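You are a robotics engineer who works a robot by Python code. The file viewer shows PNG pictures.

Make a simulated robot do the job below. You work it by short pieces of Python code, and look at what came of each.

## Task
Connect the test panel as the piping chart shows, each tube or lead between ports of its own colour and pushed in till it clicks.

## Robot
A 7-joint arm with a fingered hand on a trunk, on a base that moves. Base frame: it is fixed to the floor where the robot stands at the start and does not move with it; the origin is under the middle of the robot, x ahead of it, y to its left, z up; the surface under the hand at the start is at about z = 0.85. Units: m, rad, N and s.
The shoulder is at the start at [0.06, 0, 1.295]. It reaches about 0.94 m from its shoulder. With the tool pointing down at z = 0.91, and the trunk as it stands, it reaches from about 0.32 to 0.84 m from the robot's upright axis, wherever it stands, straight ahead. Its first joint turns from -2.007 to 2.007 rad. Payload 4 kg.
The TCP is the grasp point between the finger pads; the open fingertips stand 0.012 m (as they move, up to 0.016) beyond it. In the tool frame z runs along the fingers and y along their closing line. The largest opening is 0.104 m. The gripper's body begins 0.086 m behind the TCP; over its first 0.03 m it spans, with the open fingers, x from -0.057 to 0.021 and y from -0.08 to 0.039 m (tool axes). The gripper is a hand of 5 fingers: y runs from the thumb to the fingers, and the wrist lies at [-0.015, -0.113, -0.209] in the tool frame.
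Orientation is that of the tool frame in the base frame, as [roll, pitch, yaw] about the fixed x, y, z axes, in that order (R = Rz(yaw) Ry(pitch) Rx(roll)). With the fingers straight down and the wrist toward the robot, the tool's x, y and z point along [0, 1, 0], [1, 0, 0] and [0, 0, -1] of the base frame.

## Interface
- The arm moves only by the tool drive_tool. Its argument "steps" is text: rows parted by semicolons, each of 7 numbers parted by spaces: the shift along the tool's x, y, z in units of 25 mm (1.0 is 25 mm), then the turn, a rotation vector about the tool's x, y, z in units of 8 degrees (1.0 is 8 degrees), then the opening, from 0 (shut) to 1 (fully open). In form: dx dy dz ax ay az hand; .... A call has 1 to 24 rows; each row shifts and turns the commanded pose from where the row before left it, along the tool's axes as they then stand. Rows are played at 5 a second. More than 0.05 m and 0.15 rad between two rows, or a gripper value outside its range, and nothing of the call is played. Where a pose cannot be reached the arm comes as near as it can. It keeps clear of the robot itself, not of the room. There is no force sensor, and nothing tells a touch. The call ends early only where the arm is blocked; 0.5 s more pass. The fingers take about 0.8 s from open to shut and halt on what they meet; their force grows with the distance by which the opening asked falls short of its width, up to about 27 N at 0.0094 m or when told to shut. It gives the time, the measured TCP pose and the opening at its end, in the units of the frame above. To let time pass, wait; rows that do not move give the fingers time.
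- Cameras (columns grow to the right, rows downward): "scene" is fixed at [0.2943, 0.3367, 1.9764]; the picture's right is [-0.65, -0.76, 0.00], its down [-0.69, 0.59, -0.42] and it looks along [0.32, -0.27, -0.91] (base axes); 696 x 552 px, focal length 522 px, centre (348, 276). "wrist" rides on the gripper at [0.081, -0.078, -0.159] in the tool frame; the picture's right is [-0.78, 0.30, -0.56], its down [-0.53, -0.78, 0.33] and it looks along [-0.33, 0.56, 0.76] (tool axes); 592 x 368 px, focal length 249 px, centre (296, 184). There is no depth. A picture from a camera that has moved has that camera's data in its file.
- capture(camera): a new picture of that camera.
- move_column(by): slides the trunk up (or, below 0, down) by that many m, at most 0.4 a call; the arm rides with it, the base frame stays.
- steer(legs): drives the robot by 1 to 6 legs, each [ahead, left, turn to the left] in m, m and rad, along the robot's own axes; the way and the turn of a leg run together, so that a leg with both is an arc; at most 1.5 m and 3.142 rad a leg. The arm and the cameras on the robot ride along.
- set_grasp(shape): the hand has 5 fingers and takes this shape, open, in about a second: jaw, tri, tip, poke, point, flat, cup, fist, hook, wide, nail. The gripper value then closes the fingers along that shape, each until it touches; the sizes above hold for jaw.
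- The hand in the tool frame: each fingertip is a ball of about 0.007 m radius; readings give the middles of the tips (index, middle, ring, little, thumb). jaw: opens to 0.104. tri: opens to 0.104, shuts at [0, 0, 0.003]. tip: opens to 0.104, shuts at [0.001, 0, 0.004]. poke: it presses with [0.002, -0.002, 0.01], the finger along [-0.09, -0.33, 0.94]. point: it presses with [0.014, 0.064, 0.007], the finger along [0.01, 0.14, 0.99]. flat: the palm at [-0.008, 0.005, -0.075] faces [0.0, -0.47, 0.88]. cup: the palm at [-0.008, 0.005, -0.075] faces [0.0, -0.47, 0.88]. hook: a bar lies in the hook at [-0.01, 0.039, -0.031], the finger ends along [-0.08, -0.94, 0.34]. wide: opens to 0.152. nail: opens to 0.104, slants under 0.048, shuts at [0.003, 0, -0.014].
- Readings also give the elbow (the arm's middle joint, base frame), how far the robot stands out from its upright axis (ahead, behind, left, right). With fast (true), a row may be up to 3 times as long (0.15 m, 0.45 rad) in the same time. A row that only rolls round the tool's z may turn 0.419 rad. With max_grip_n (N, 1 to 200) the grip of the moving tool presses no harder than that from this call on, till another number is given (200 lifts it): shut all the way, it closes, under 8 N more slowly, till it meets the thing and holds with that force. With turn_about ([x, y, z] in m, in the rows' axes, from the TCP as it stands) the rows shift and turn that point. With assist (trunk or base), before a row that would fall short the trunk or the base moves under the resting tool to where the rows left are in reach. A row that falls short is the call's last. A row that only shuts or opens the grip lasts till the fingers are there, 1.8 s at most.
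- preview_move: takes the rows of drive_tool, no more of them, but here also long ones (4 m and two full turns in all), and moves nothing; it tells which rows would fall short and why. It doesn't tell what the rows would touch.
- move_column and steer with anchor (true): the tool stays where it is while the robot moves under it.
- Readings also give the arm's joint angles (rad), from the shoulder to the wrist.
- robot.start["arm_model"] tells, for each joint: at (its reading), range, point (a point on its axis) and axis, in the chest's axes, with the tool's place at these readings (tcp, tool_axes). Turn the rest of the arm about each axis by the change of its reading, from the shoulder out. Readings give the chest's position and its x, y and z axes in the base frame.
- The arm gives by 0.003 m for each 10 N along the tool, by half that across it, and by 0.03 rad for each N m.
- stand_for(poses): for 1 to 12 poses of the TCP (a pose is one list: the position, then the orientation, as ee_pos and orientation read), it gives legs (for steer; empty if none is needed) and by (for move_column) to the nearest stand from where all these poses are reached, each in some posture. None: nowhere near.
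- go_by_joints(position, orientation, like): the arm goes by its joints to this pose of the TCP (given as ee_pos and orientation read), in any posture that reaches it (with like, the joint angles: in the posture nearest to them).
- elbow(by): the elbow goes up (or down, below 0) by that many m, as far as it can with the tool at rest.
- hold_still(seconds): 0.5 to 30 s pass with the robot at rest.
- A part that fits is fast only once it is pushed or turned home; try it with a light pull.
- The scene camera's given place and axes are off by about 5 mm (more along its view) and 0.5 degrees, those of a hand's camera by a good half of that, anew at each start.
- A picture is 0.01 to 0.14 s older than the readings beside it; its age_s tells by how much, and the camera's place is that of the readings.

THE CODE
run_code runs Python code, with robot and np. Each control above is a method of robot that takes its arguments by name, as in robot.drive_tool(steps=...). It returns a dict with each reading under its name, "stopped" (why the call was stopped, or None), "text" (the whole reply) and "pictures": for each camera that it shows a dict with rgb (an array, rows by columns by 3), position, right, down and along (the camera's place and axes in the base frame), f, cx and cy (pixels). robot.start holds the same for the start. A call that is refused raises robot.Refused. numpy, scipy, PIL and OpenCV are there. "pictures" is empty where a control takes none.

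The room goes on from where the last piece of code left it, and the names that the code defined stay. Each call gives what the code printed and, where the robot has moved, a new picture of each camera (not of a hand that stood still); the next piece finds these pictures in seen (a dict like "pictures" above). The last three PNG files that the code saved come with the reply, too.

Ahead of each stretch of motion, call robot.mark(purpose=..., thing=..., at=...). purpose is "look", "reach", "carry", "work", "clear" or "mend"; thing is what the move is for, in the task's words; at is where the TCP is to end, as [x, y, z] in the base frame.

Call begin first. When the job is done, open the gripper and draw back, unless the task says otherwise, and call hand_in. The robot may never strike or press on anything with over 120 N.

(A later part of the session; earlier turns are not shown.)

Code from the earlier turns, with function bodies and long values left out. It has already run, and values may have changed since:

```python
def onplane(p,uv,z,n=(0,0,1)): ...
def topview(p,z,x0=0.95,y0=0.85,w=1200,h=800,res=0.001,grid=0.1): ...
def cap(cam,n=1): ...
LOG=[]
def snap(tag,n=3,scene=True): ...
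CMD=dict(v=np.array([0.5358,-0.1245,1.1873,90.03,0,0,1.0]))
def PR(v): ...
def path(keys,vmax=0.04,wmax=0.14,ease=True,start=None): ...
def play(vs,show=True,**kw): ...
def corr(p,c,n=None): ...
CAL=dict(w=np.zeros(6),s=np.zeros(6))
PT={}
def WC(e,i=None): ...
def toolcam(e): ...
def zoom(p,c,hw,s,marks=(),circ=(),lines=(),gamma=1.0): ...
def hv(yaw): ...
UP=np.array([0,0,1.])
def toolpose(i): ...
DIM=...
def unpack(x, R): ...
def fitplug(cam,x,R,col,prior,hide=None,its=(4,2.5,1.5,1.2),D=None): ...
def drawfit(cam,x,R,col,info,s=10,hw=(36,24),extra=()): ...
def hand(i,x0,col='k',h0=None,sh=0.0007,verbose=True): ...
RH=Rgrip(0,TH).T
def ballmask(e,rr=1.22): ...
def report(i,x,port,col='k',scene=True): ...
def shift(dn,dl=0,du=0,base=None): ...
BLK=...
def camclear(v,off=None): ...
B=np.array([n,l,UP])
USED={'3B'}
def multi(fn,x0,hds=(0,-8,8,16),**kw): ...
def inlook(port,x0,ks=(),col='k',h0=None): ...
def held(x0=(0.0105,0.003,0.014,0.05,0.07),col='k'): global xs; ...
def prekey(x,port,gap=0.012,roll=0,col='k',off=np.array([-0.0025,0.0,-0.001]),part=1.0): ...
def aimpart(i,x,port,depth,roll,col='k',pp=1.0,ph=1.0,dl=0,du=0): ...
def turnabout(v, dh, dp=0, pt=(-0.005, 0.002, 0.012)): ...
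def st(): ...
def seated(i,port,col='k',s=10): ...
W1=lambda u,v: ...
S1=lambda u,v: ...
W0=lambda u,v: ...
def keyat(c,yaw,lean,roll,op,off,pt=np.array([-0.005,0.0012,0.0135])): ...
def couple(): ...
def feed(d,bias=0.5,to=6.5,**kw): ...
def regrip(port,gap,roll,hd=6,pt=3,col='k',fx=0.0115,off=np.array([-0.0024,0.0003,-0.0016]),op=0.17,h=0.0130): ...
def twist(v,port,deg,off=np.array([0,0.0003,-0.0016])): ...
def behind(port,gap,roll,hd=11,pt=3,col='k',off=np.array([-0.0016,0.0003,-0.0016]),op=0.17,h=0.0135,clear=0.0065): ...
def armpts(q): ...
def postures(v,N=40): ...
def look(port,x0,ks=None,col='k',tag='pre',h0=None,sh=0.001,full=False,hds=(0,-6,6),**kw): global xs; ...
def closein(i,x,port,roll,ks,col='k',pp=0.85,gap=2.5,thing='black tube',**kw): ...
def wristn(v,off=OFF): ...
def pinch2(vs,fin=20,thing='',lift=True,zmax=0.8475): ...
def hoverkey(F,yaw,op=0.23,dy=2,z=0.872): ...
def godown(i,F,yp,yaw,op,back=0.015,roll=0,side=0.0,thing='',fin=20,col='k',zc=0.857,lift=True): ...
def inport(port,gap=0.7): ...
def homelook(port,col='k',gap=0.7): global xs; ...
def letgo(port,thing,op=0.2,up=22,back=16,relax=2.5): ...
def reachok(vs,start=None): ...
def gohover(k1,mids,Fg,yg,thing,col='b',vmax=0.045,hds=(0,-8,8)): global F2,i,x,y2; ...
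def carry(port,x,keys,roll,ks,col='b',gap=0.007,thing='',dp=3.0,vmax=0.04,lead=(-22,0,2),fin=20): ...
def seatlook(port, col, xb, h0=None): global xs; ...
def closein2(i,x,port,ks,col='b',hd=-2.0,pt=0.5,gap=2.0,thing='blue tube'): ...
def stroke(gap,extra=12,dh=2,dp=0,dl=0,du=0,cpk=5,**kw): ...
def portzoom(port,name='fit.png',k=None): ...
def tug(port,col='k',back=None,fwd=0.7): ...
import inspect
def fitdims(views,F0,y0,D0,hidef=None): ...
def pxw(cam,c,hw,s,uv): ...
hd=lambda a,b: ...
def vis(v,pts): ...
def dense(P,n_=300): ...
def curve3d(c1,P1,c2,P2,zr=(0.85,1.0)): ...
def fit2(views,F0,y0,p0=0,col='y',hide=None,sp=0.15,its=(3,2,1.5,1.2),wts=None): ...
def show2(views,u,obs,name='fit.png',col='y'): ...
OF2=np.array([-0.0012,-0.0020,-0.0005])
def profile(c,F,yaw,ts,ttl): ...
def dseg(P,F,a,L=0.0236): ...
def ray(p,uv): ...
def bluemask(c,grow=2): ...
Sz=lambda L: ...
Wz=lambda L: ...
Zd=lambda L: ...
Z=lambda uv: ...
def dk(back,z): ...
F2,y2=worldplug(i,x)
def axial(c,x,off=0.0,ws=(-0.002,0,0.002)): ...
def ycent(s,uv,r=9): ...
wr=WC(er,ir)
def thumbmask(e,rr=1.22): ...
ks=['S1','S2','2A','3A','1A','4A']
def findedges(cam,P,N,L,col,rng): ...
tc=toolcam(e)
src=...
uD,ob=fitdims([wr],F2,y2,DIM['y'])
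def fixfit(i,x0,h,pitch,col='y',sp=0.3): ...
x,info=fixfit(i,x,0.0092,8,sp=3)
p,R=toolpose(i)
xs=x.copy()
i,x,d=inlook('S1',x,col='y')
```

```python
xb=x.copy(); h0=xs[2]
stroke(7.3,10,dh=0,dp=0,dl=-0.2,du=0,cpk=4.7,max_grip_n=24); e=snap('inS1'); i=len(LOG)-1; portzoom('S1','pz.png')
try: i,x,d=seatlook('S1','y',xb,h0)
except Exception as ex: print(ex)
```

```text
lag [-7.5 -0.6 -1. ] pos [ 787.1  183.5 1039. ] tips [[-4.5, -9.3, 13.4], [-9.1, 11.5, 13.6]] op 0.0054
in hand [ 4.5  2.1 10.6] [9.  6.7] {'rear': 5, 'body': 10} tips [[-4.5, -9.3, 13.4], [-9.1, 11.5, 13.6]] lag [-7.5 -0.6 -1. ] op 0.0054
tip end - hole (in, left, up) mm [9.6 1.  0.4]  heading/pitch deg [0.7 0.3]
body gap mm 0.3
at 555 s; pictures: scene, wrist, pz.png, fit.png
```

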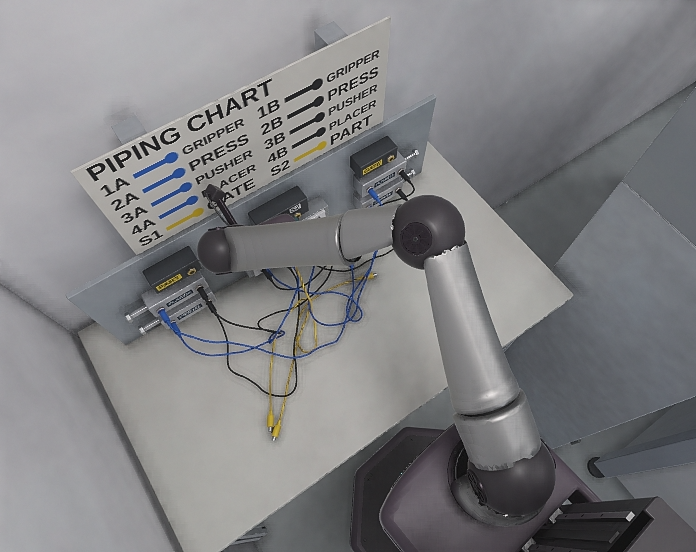

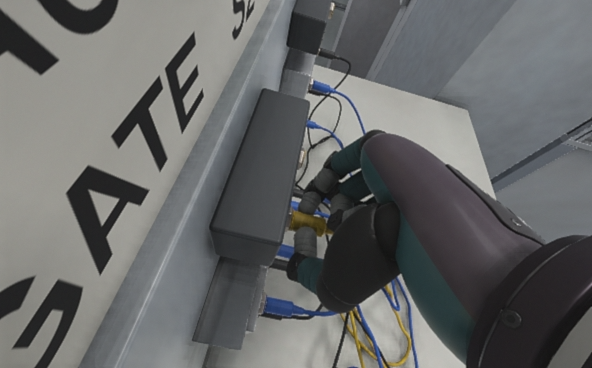

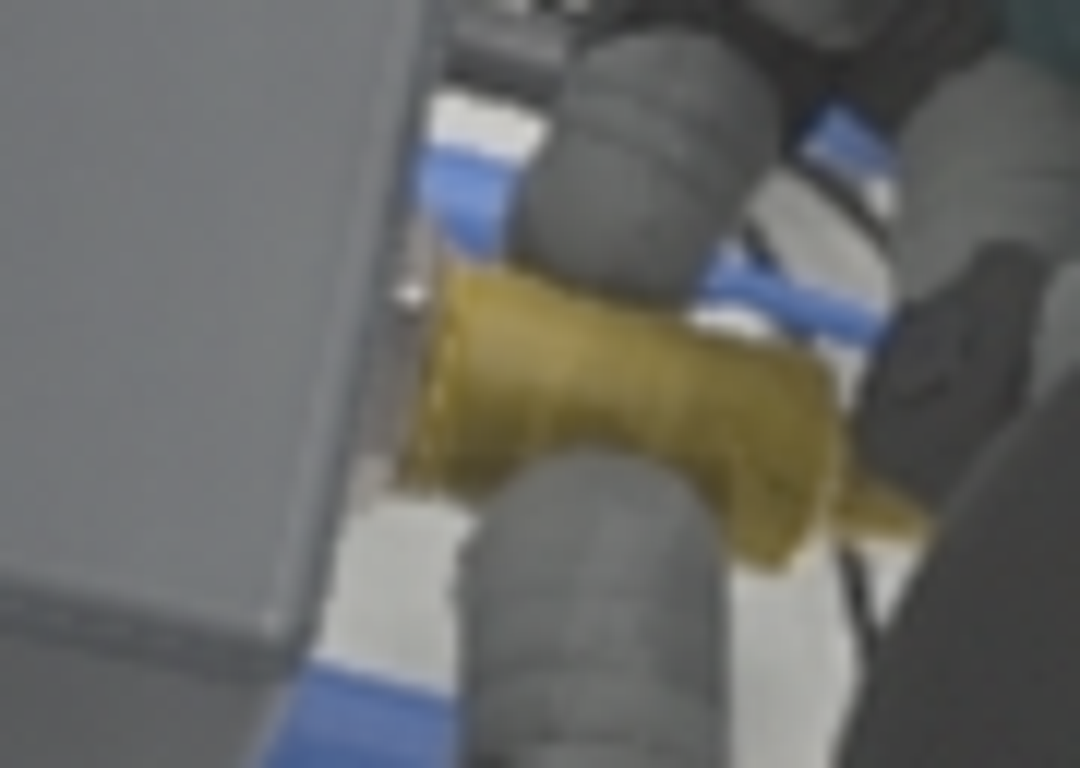

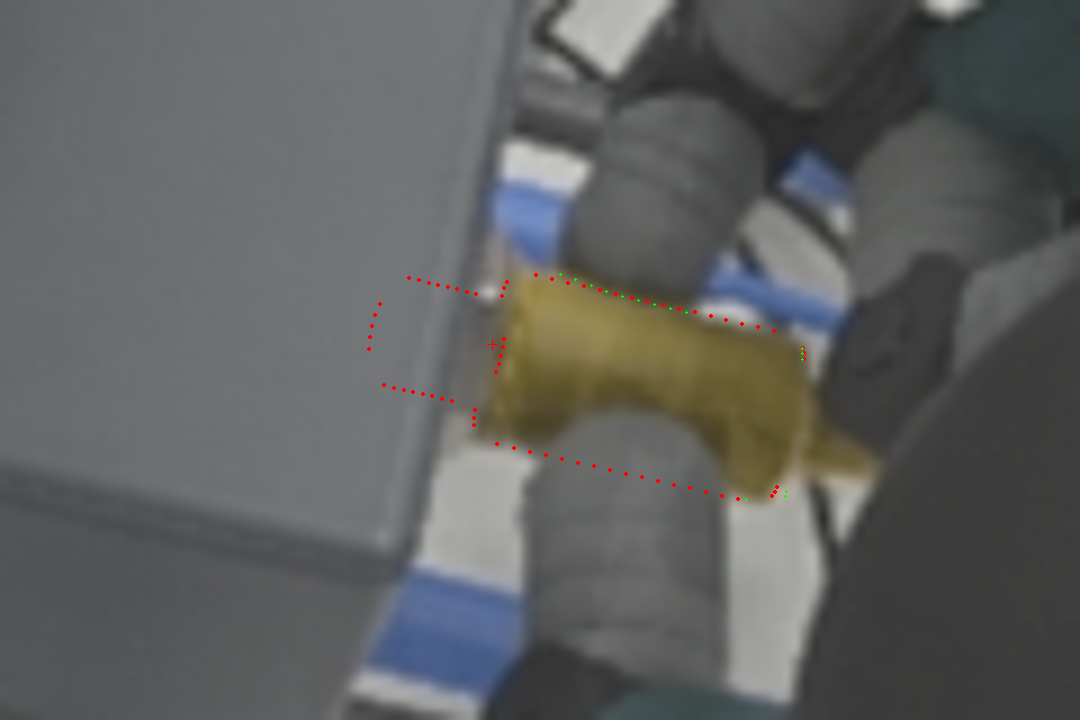

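```python
tug('S1','y',fwd=1.8,back=12.0)
e=LOG[-1]; j=len(LOG)-1
s12=corr(cap('scene',10),CAL['s']); topview(s12,0.857,x0=0.82,y0=0.42,w=1400,h=850,res=0.0004,grid=0.05).save('top.png')
```

```text
lag [ 0.5 -0.7 -1.9] pos [ 783.1  184.1 1038.1] tips [[-2.7, -9.4, 12.9], [-7.4, 12.9, 14.2]] op 0.005
at 557 s; pictures: scene, wrist, fit.png, top.png
```

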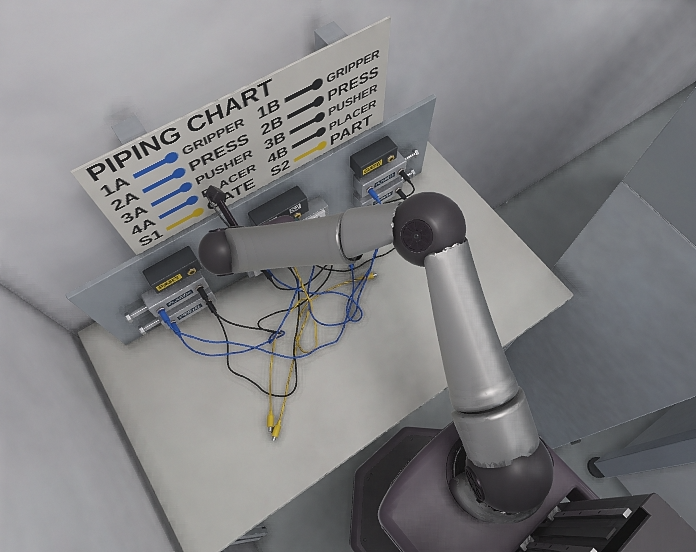

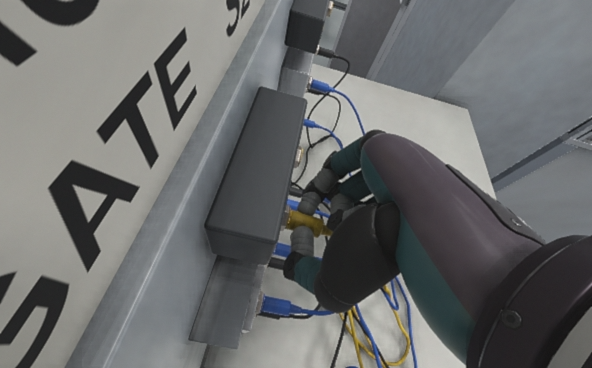

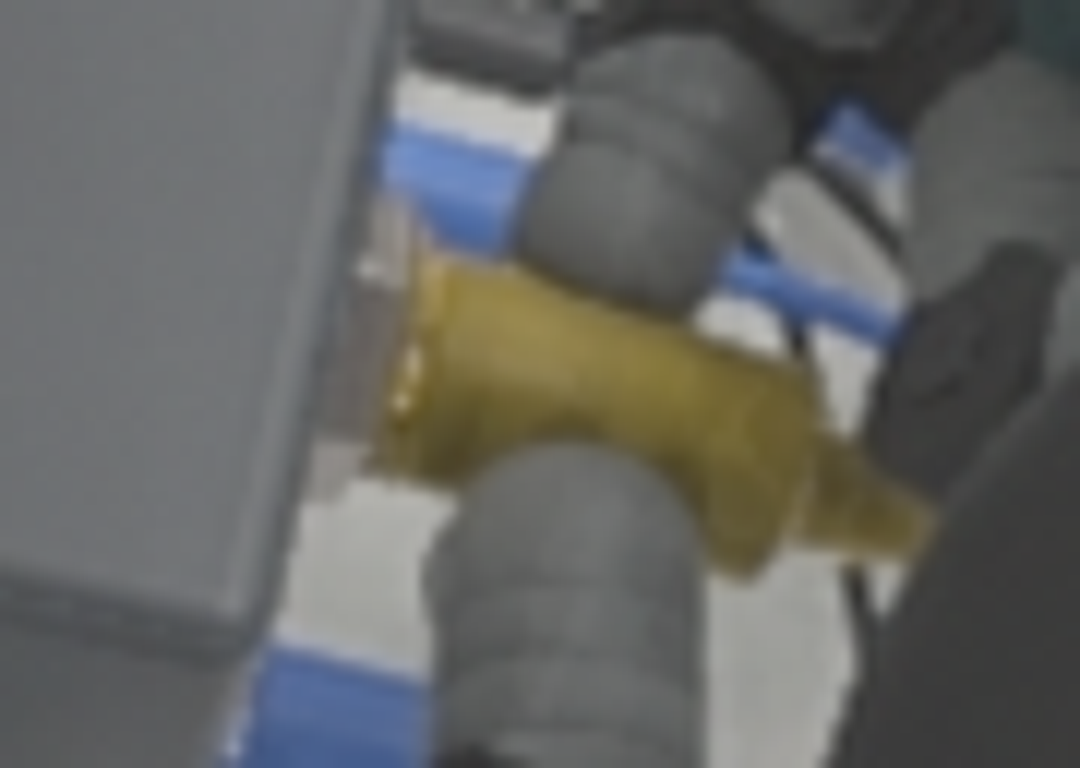

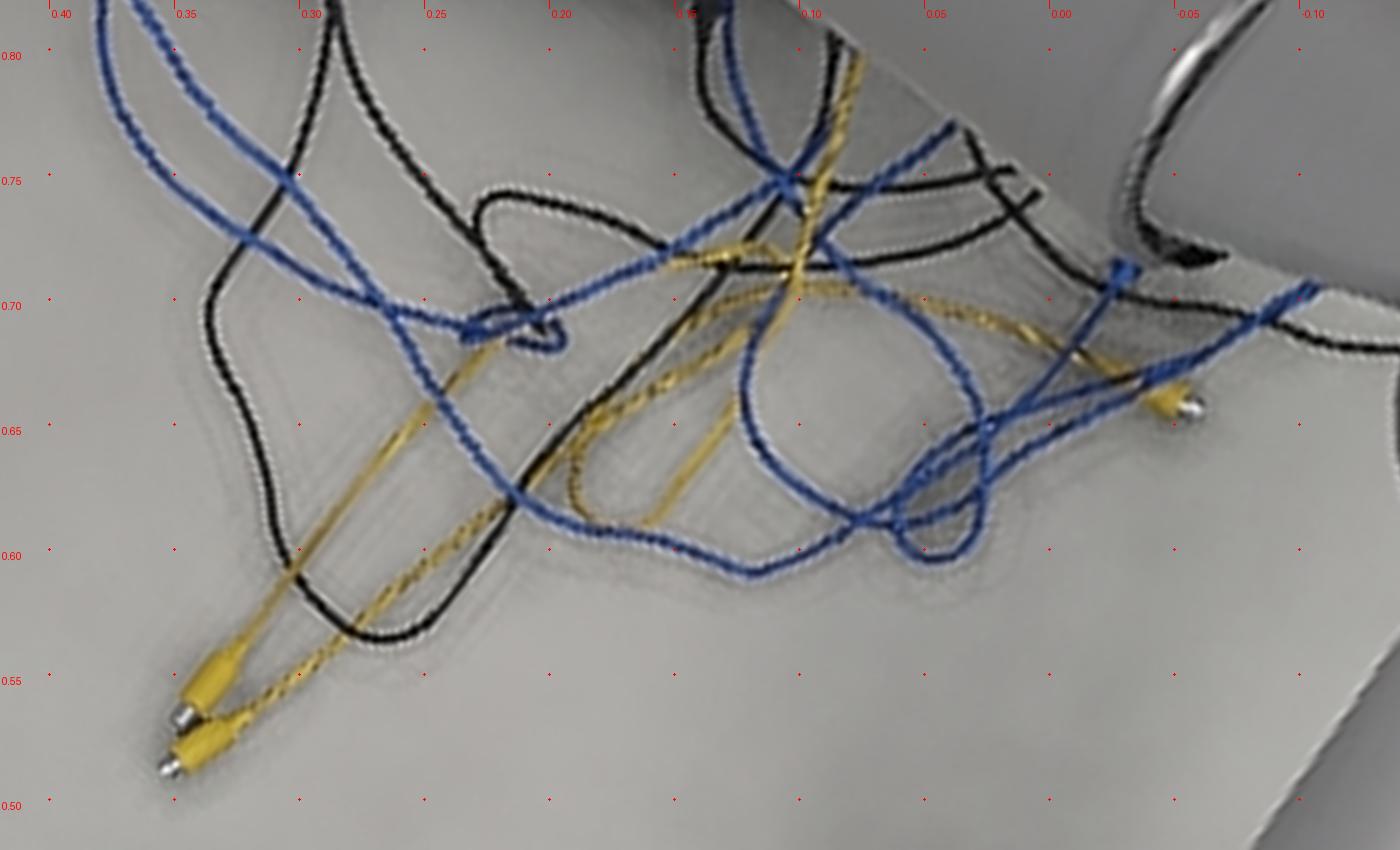

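```python
pts={'A2':[0.658,-0.05,0.857],'rear':[0.68,-0.01,0.853],'leg1':[0.64,0.0,0.88],'leg2':[0.69,-0.10,0.93]}
mids=[[0.70,0.075,1.07,-22,25,0,0.23],[0.61,0.0,0.985,-55,25,0,0.23]]
vo=shift(4.0); vo[6]=0.22; u=B@(PR(vo)[1]@RH[:,2]); k1=shift(-19,u[1]*21,u[2]*21,base=vo)
vs=path([k1]+mids,vmax=0.04,start=vo); ok=reachok(vs); print(ok,max(wristn(v)[0] for v in vs),min(camclear(v) for v in vs),vis(mids[-1],pts))
if ok:
    k1=letgo('S1','yellow lead',op=0.22,relax=4.0,up=21,back=19)
    robot.mark(purpose='reach',thing='yellow lead, plug for GATE',at=mids[-1][:3])
    play(path([k1]+mids,vmax=0.04)); e=snap('a2look',n=6); j=len(LOG)-1
    w=WC(e,j); zoom(w,(200,265),(130,100),5).save('wz.png'); zoom(s12,(355,285),(50,40),13).save('sz.png')
```

```text
True 0.692 22.9 {'A2': ([219, 255], 60), 'rear': ([218, 298], 61), 'leg1': ([256, 279], 19), 'leg2': ([153, 208], 134)}
t 560.1 pos [ 0.6097 -0.0023  0.9844] err mm [-0.3 -2.3 -0.6] deg [ 0.02 -0.09  0.03] open 0.024 q [ 0.55  0.99  0.83  1.77  1.92 -1.58  0.39] elb [0.4504, -0.0334, 1.4002] chest [0.1408, 0.1194, 1.2053]
at 560 s; pictures: scene, wrist, wz.png, sz.png
```

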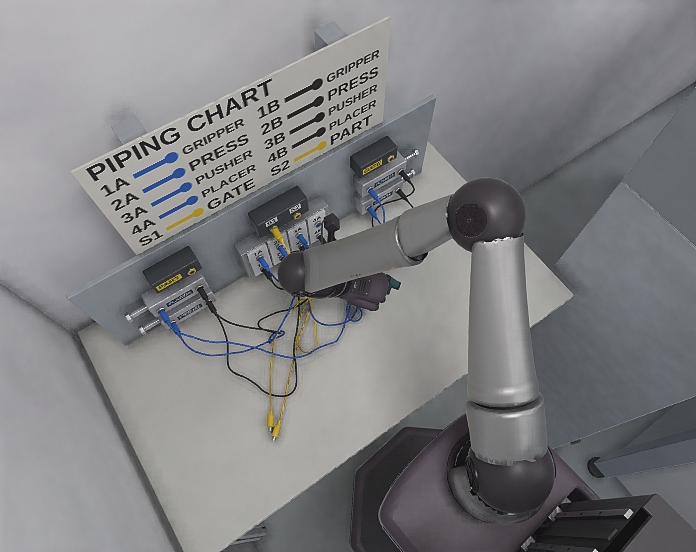

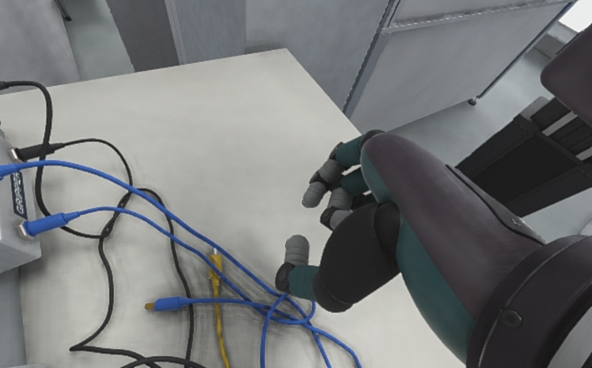

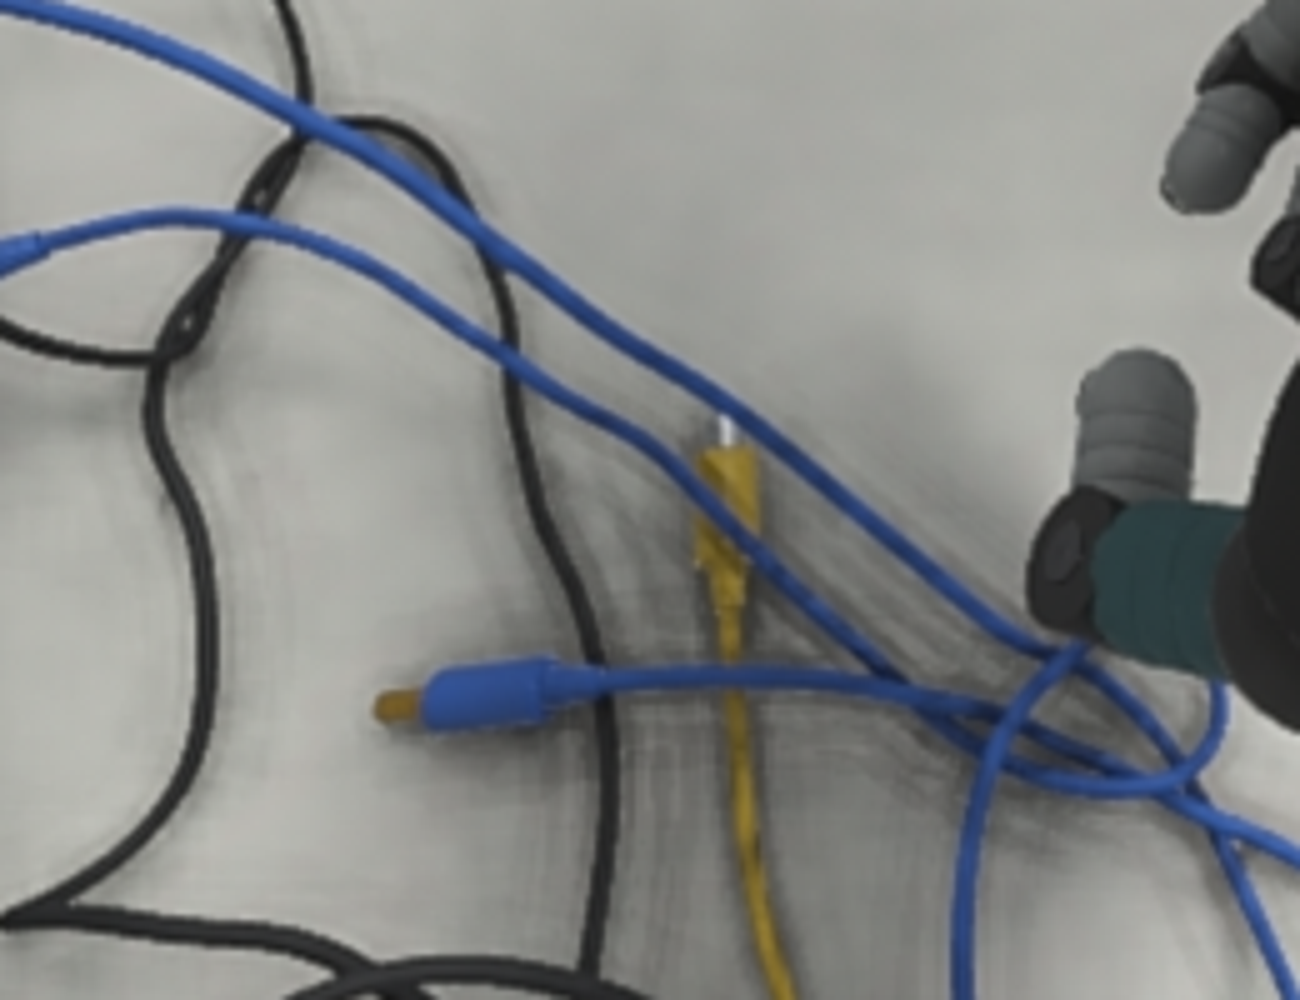

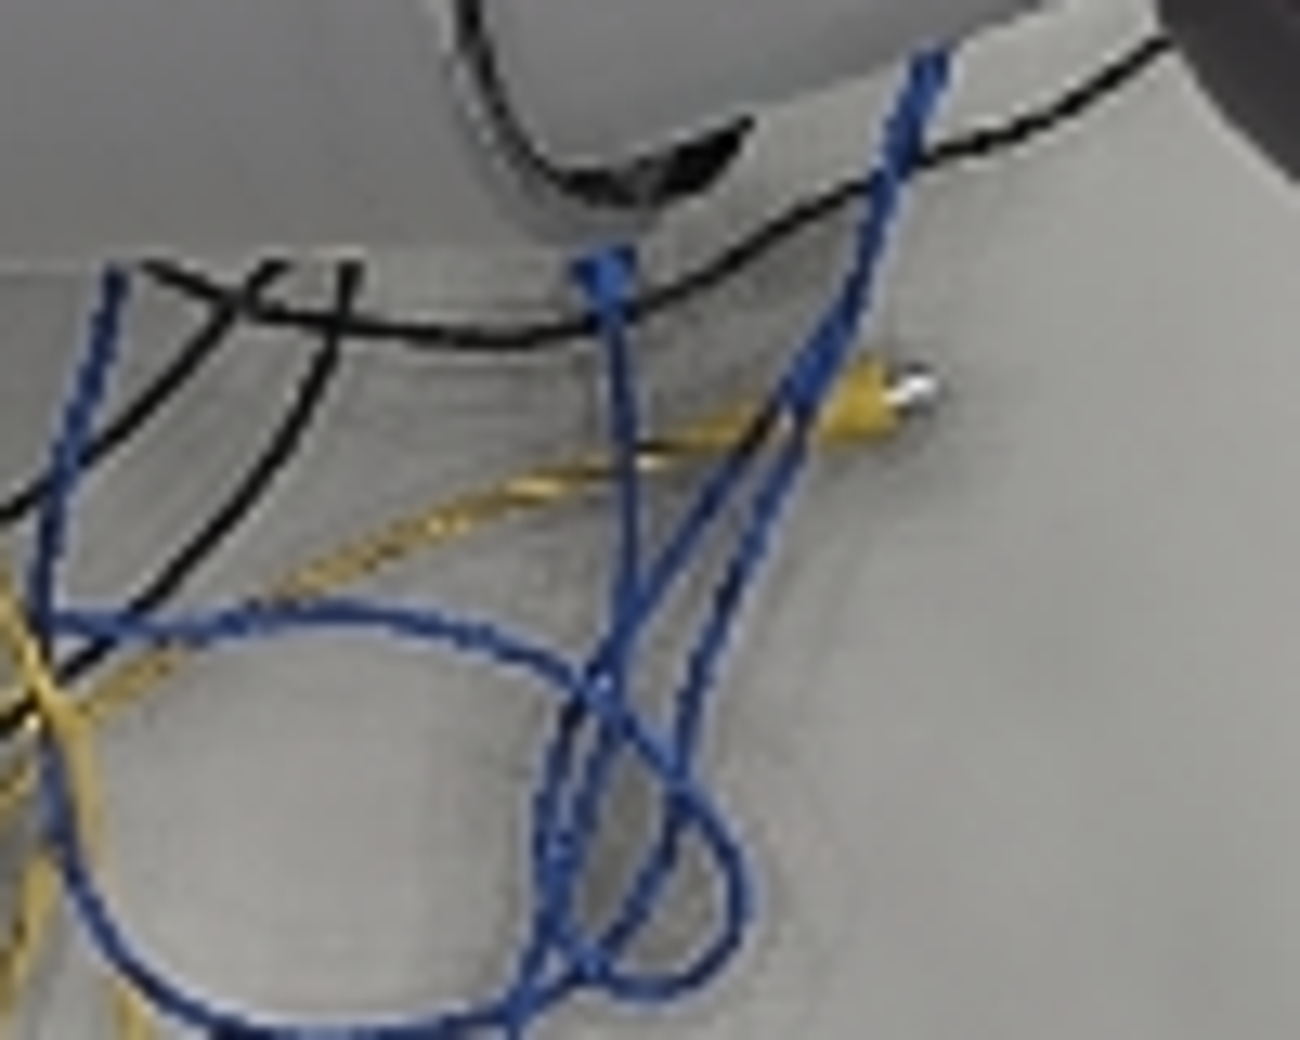

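```python
USED.discard('4A')
Sz=lambda L:np.array(L,float)/13+[305,245]; Wz=lambda L:np.array(L,float)/5+[70,165]
C={'B4':([(935,60),(890,190),(850,320),(805,420),(745,560),(700,690),(680,790),(650,900)],[(0,5),(150,45),(330,135),(480,235),(620,335),(730,405),(870,530),(1000,630),(1080,665),(1150,735),(1220,840),(1290,990)]),
'B3':([(915,80),(880,200),(835,320),(770,420),(700,520),(630,630),(570,720),(545,830)],[(0,260),(100,230),(200,217),(330,250),(450,325),(560,400),(650,445),(730,530),(820,615),(920,700),(1020,770),(1120,790)]),
'P':([(605,270),(612,340),(625,450),(630,570),(615,700),(580,830),(545,950)],[(540,690),(610,683),(740,675),(850,683),(960,705),(1080,750),(1190,805),(1300,860)]),
'Y':([(915,385),(880,400),(750,425),(680,447),(540,487),(440,525),(300,590)],[(725,415),(725,455),(728,570),(730,620),(738,740),(755,880),(780,990)])}
for k,(a,b) in C.items():
    print(k); 
    for r in curve3d(s12,Sz(a),w,Wz(b),zr=(0.846,0.97)): print('  ',r)
F0=onplane(w,Wz((425,700)),0.857); R0=onplane(w,Wz((545,690)),0.857); print(F0,hd(F0,R0))
uP,ob=fit2([w],F0,hd(F0,R0),-5,col='b',sp=0.3); show2([w],uP,ob,'p.png',col='b'); print(B@uP[:3])
F0=onplane(w,Wz((725,455)),0.857); R0=onplane(w,Wz((728,570)),0.857); print(F0,hd(F0,R0))
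uA4,oa=fit2([w],F0,hd(F0,R0),0,sp=0.03); show2([w],uA4,oa,'a.png')
topview(w,0.853,x0=0.80,y0=0.08,w=1200,h=1000,res=0.0002,grid=0.02).save('top.png')
```

```text
B4
   [[0.676, -0.075, 0.934]]
   [[0.666, -0.056, 0.922]]
   [[0.656, -0.038, 0.911]]
   [[0.65, -0.023, 0.9], [0.65, -0.023, 0.901]]
   [[0.642, -0.003, 0.883]]
   [[0.633, 0.016, 0.87], [0.632, 0.016, 0.872]]
   [[0.623, 0.029, 0.862], [0.623, 0.029, 0.864]]
   [[0.615, 0.043, 0.848]]
B3
   [[0.691, -0.086, 0.892]]
   [[0.681, -0.069, 0.881]]
   [[0.671, -0.049, 0.874]]
   [[0.667, -0.03, 0.864]]
   [[0.661, -0.008, 0.862], [0.66, -0.008, 0.863]]
   [[0.653, 0.015, 0.859], [0.653, 0.015, 0.861]]
   [[0.646, 0.035, 0.861], [0.646, 0.035, 0.863]]
   [[0.637, 0.049, 0.85], [0.636, 0.049, 0.852], [0.636, 0.05, 0.854], [0.635, 0.05, 0.856], [0.635, 0.051, 0.857], [0.634, 0.051, 0.859], [0.634, 0.052, 0.861]]
P
   [[0.714, -0.032, 0.852], [0.713, -0.031, 0.854]]
   [[0.704, -0.025, 0.847], [0.702, -0.023, 0.851], [0.702, -0.023, 0.852], [0.701, -0.023, 0.854], [0.701, -0.022, 0.856], [0.7, -0.021, 0.857], [0.7, -0.021, 0.859], [0.699, -0.02, 0.86], [0.698, -0.02, 0.862], [0.698, -0.019, 0.863], [0.697, -0.019, 0.865], [0.697, -0.018, 0.866], [0.696, -0.018, 0.868], [0.696, -0.018, 0.869], [0.695, -0.017, 0.871], [0.695, -0.017, 0.872], [0.694, -0.016, 0.874], [0.693, -0.016, 0.875], [0.693, -0.015, 0.877]]
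   [[0.679, -0.006, 0.864], [0.678, -0.005, 0.868], [0.677, -0.005, 0.87], [0.677, -0.004, 0.871], [0.676, -0.004, 0.872], [0.676, -0.004, 0.873], [0.675, -0.003, 0.875]]
   [[0.661, 0.008, 0.862], [0.661, 0.008, 0.863], [0.661, 0.008, 0.864]]
   [[0.644, 0.026, 0.86], [0.644, 0.026, 0.861], [0.644, 0.026, 0.862]]
   [[0.63, 0.047, 0.86], [0.629, 0.047, 0.861]]
   [[0.619, 0.064, 0.853]]
Y
   [[0.658, -0.058, 0.856]]
   [[0.661, -0.052, 0.852]]
   [[0.671, -0.03, 0.855]]
   [[0.677, -0.018, 0.852]]
   [[0.688, 0.006, 0.851]]
   [[0.695, 0.024, 0.849]]
   [[0.703, 0.051, 0.846], np.float64(8.1)]
[ 0.7318 -0.041   0.857 ] -31.514277148105965
[ 0.7297 -0.0395  0.8555] [-32.4 -19. ] [50]
[0.7297 0.0393 0.8555]
[ 0.6604 -0.052   0.857 ] -116.38941364535864
[ 0.6618 -0.0522  0.8567] [-111.    -1.1] [39]
at 560 s; pictures: p.png, a.png, top.png
```

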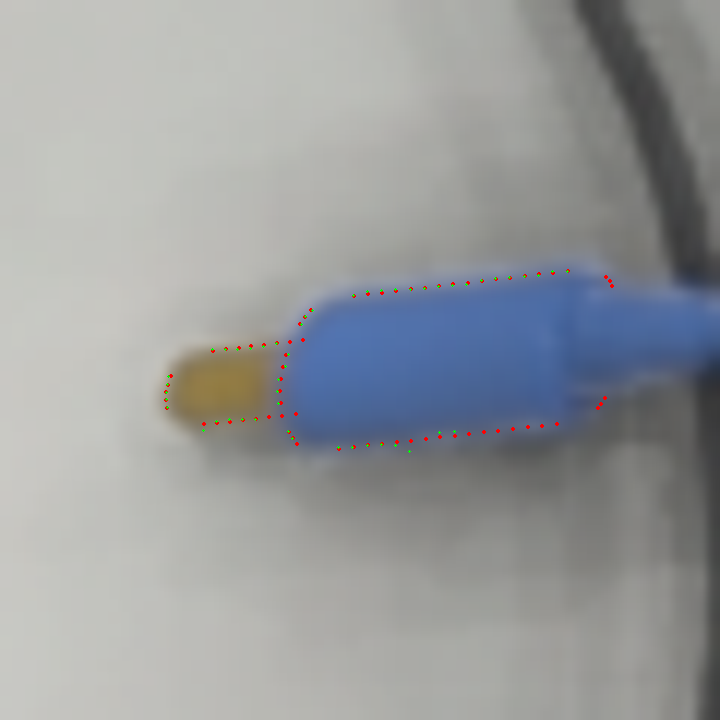

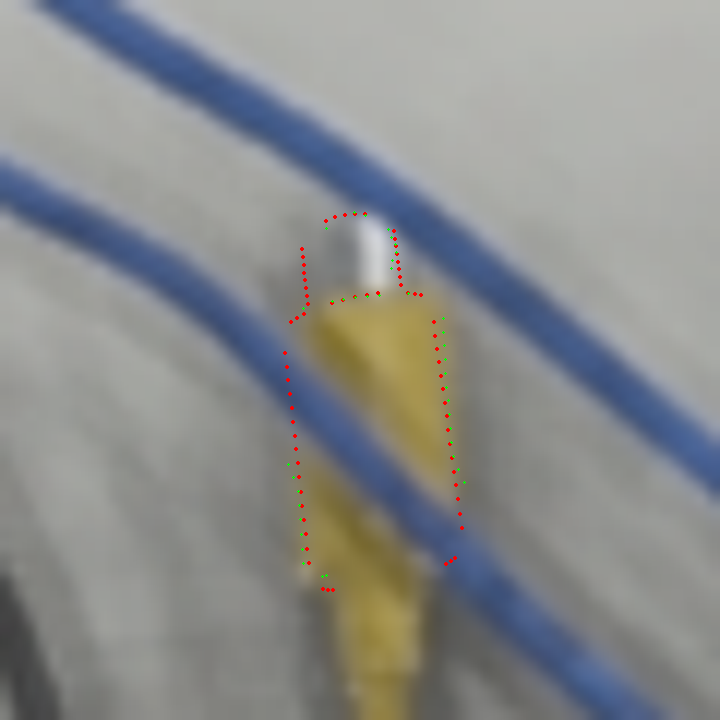

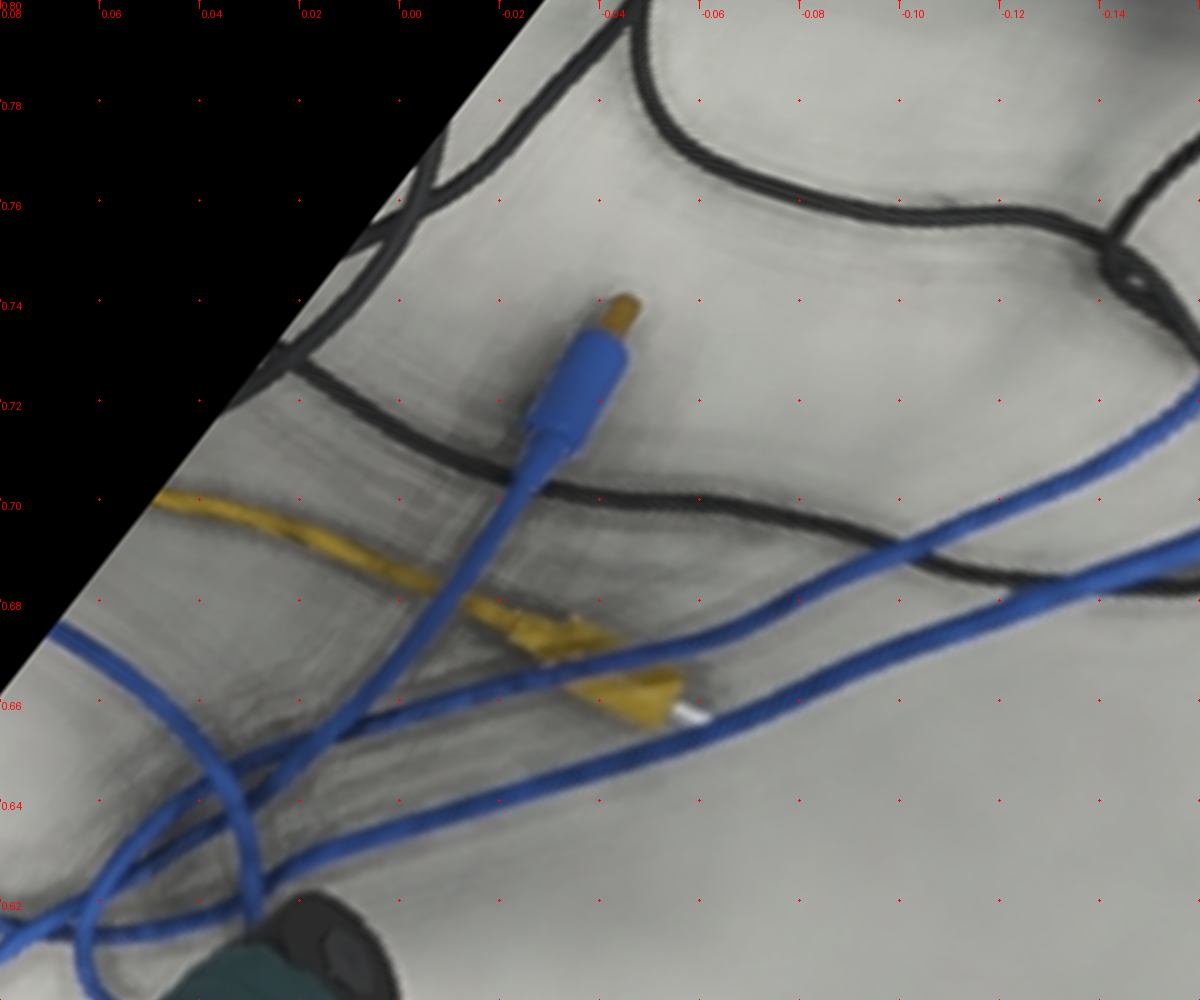

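```python
Fp,ap=unpack(uP,np.eye(3)); cP=Fp-ap*0.016; print(cP)
vg=keyat(cP+[0,0,0.001],-31,26,0,0.23,OF2); vh=vg.copy(); vh[2]+=0.024; vm=vh.copy(); vm[:3]+=[-0.012,0.004,0.06]; vm[3]=-36
vs=path([vm,vh],vmax=0.032); print(camclear(vg),camclear(vh),wristn(vg)); ok=reachok(vs+[vg]); print(ok)
if ok and min(camclear(vg),camclear(vh))>10:
    robot.mark(purpose='mend',thing='blue tube, plug pulled from 4A',at=[float(a) for a in vg[:3]])
    play(vs); e=snap('hover',n=5); i=len(LOG)-1; wh=WC(e,i)
    uP2,ob=fit2([wh],uP[:3],-32,-15,col='b',sp=0.3,hide=[ballmask(e)],its=(5,3,2,1.5,1.2)); uP3,ob3=fit2([wh,w],uP2[:3],np.degrees(uP2[3]),np.degrees(uP2[4]),col='b',sp=0.3,hide=[ballmask(e),None])
    drawfit(wh,uP2,np.eye(3),'b',dict(m=ob[0][0][ob[0][2]]),s=8,hw=(60,45)).save('fit.png')
```

```text
[ 0.7169 -0.0313  0.8607]
25.9 25.9 [0.669 0.193 1.029]
True
t 562.1 pos [ 0.7201 -0.0355  0.8715] err mm [-0.9 -3.  -0.9] deg [-0.11  0.18  0.03] open 0.0235 q [ 0.47  1.27  0.67  1.51  1.5  -1.35  0.1 ] elb [0.4985, -0.0308, 1.3069] chest [0.1418, 0.1199, 1.2049]
[ 0.9746 -0.1564  0.8558] [-43.9  -0. ] [0]
[ 0.9746 -0.1564  0.8558] [-43.9  -0. ] [0, 0]
at 562 s; pictures: scene, wrist, fit.png
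```

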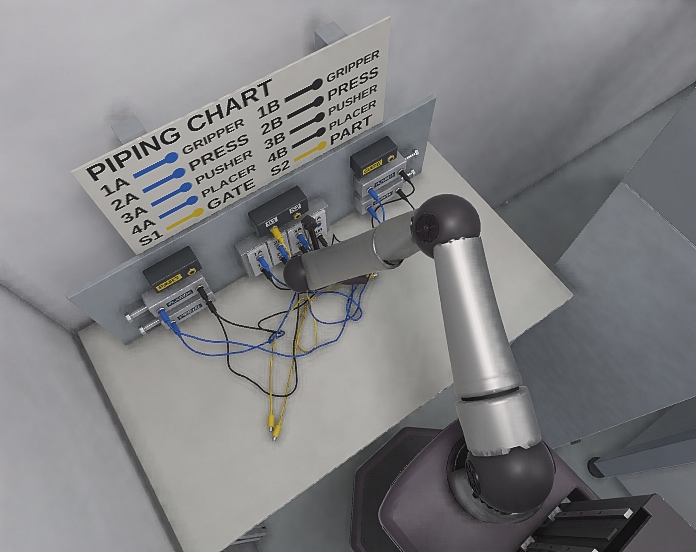

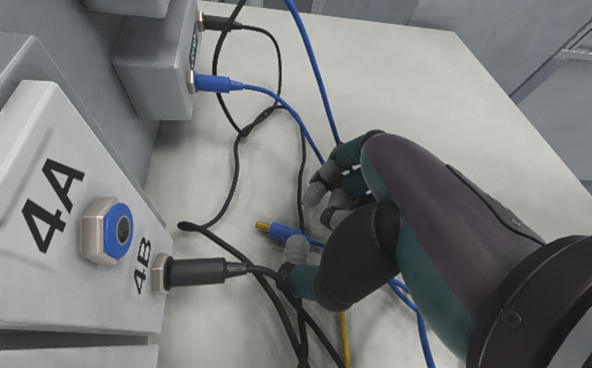

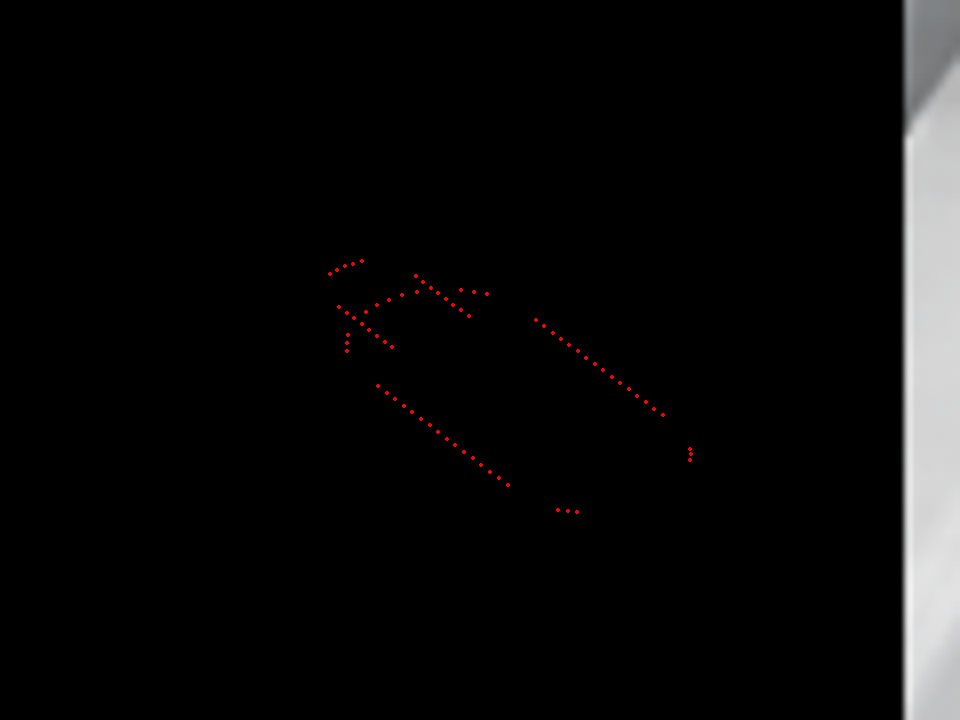

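```python
zoom(wh,(295,235),(60,45),9,gamma=0.8,marks=[Fp,Fp+ap*0.0135,Fp-ap*0.023]).save('wz.png')
```

```text
at 562 s; pictures: wz.png
```

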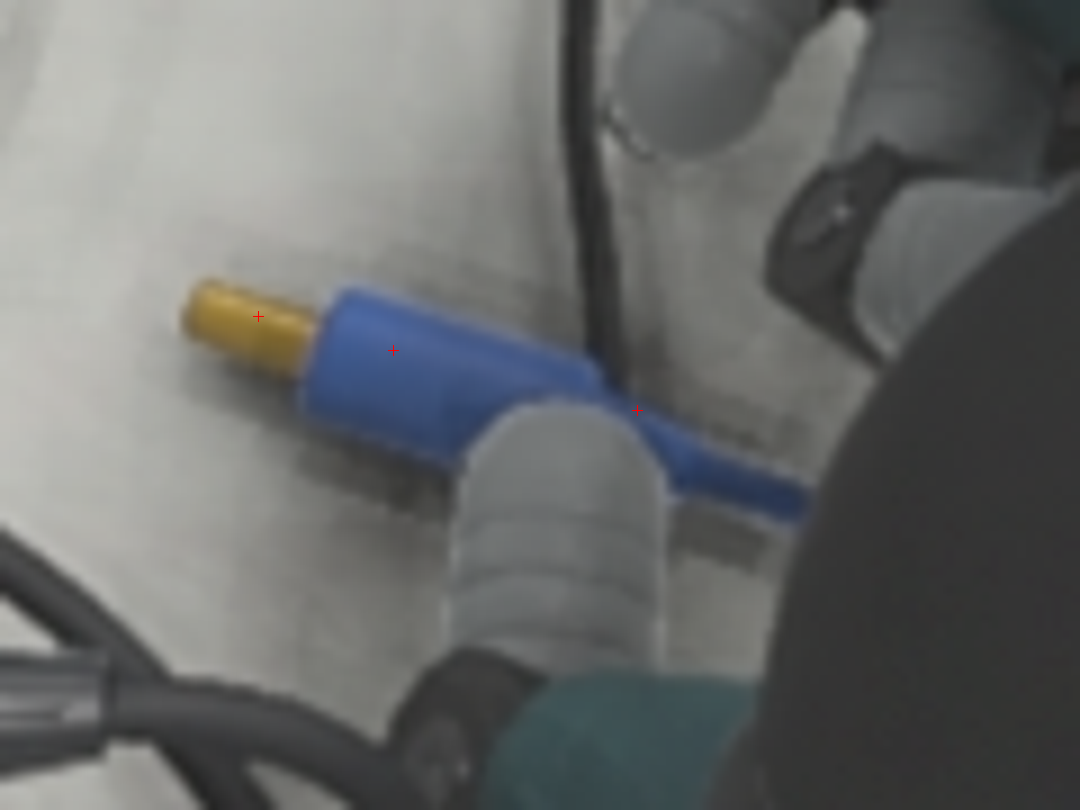

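```python
Z=lambda uv:np.array(uv)/9+[235,190]
F0=onplane(wh,Z((322,352)),0.856); T0=onplane(wh,Z((185,305)),0.856); print(F0,hd(T0,F0))
for sp,p0 in ((0.02,0),(0.3,-8)):
    uP2,ob=fit2([wh],F0,hd(T0,F0),p0,col='b',sp=sp,hide=[ballmask(e)])
drawfit(wh,uP2,np.eye(3),'b',dict(m=ob[0][0][ob[0][2]]),s=9,hw=(60,45)).save('fit.png')
Fp,ap=unpack(uP2,np.eye(3)); yP=np.degrees(uP2[3]); print(B@Fp)
for uv in ((575,50),(585,200),(600,330)):
    P=onplane(wh,Z(uv),0.852)-Fp; print('K3',(np.array([P@hv(yP),P@np.cross(UP,hv(yP))])*1e3).round(1))
```

```text
[ 0.7361 -0.0401  0.856 ] -29.55388554150302
[ 0.7356 -0.0403  0.8557] [-32.7  -7.9] [36]
[ 0.7355 -0.0403  0.8557] [-32.9  -8.4] [36]
[0.7356 0.0391 0.8557]
K3 [-10.  -40.7]
K3 [-16.4 -25.5]
K3 [-22.1 -13.5]
at 562 s; pictures: fit.png
```

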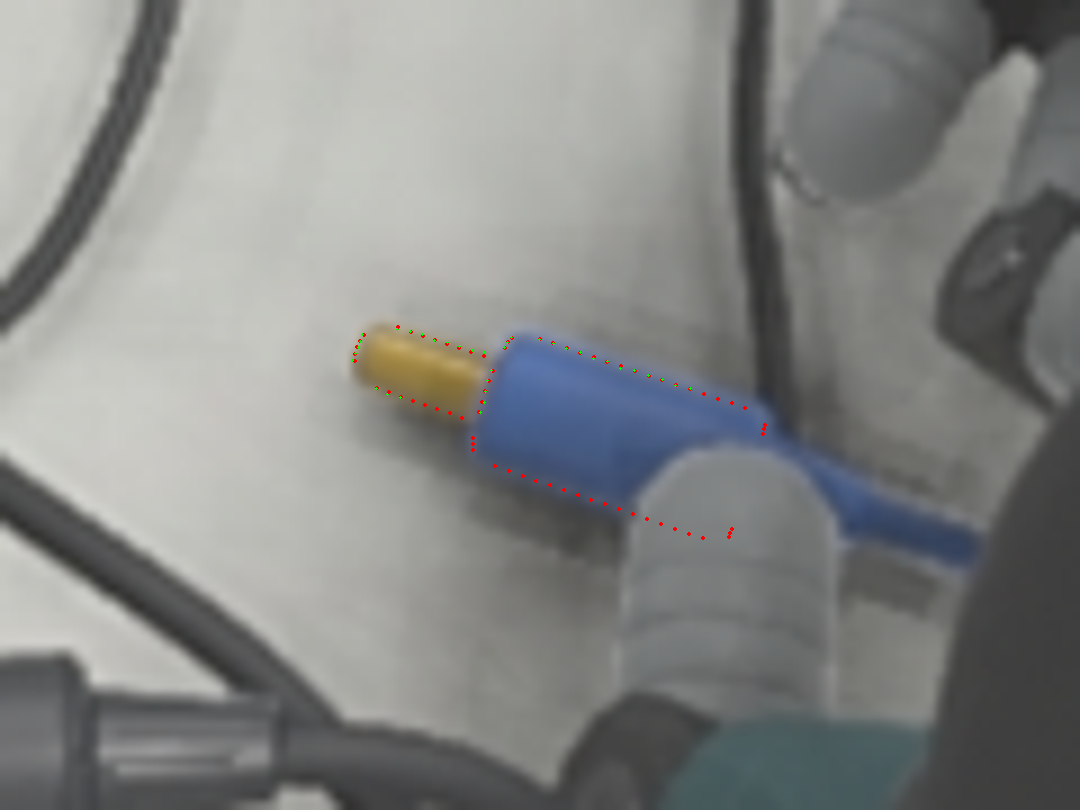

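```python
p,R=toolpose(i); off=p-CMD['v'][:3]
c=Fp-hv(yP)*0.0155; c[2]=0.8585
vd=keyat(c,-28,27,0,0.19,off); v1=vd.copy(); v1[2]+=0.012; print(camclear(vd),wristn(vd))
robot.mark(purpose='mend',thing='blue tube, plug pulled from 4A',at=[float(a) for a in vd[:3]])
if pinch2(path([v1,vd],vmax=0.011),20,zmax=0.8495): i,x=held((0.0105,0.0018,0.011,-0.03,-0.05),'b')
```

```text
26.7 [0.665 0.191 1.024]
t 563.4 pos [ 0.727  -0.0362  0.8457] err mm [-0.6 -2.3  0.5] deg [-0.24  0.27 -0.13] open 0.0202 q [ 0.45  1.32  0.63  1.48  1.44 -1.3   0.12] elb [0.5044, -0.0267, 1.2899] chest [0.1411, 0.1197, 1.2044]
t 565.8 pos [ 0.7275 -0.0357  0.8629] err mm [-0.1 -1.8 -0.3] deg [-0.07  0.05 -0.06] open 0.0058 q [ 0.46  1.28  0.65  1.51  1.45 -1.31  0.11] elb [0.501, -0.0287, 1.3024] chest [0.1423, 0.1194, 1.2041]
fit [11.2  0.4 13.1] [1.  3.4] {'end': (5, -0.03), 'body': (13, 0.07), 'front': (6, -0.03), 'tip': (16, -0.08), 'rim': (5, -0.01)}
tips [[-3.9, -10.6, 12.8], [-8.7, 9.1, 14.1]] op 0.0058
at 566 s; pictures: scene, wrist, fit.png
```

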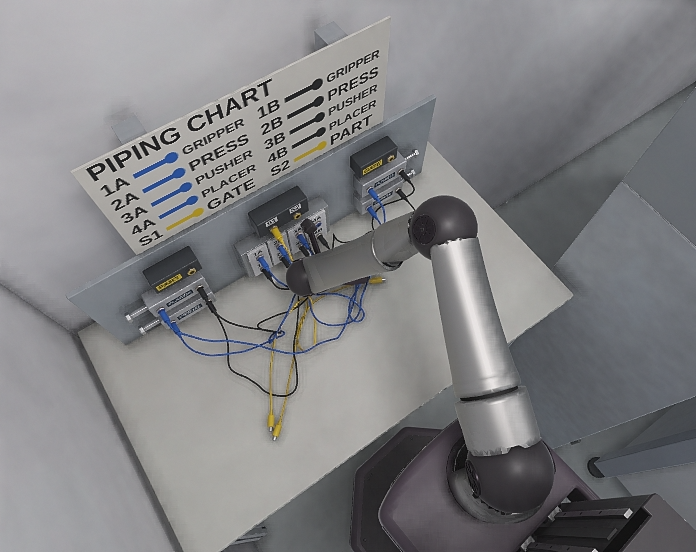

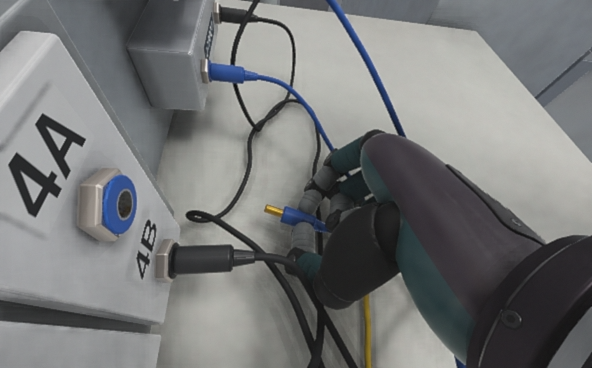

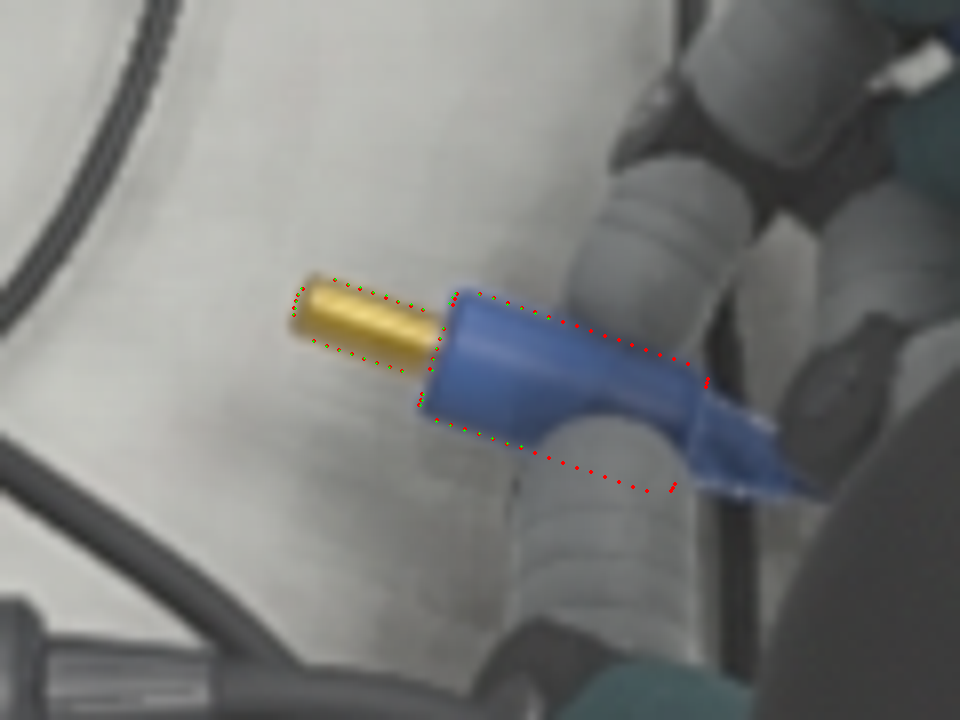

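```python
BLK.append((0.752,0.177,0.193,1.042,1.058))
ks=['4A','3A','4B','3B','S2']
b=CMD['v'].copy(); k_1=shift(-14,2,30,base=b); k_1[3]=-25
keys=[k_1,[0.722,-0.008,0.955,-12,26,0,0]]
i,x,d=carry('4A',x,keys,0,ks,'b',gap=0.006,thing='blue tube, plug for 4A',dp=3,vmax=0.025,lead=(-18,0,2))
```

```text
camera room 25.7 wrist 0.662 q [ 0.37  0.97  0.54  1.61  1.59 -1.07 -0.25]
t 568.1 pos [ 0.7642 -0.0028  0.9572] err mm [-0.4 -2.8 -2.4] deg [-0.26  0.27 -0.01] open 0.0065 q [ 0.51  1.06  0.75  1.61  1.45 -1.22 -0.26] elb [0.466, -0.0321, 1.3722] chest [0.1416, 0.1192, 1.2053]
fit [11.7 -0.2 12.6] [0.2 7.2] {'end': (5, 0.05), 'body': (14, -0.04), 'front': (3, -0.04), 'tip': (16, 0.05), 'rim': (5, 0.02), 'rear': (3, 0.05)}
resid {'4A': [0.2, 0.0], '3A': [-0.1, -0.0], '4B': [-0.3, -0.1], 'S2': [0.1, 0.1]} nz [ 0.4  0.1  0.2 -0.3  0.3 -0.3]
tip end - hole (in, left, up) mm [-5.  -1.4 -1.6]  heading/pitch deg [-0.9  0.5]
 with own rim: [-5.  -1.4 -1.6]
 tips [[-2.9, -10.9, 13.1], [-6.2, 9.8, 13.5]] height at pinch 10.6 op 0.0065 lag [-0.1 -2.9 -2.4]
at 568 s; pictures: scene, wrist, fit.png
```

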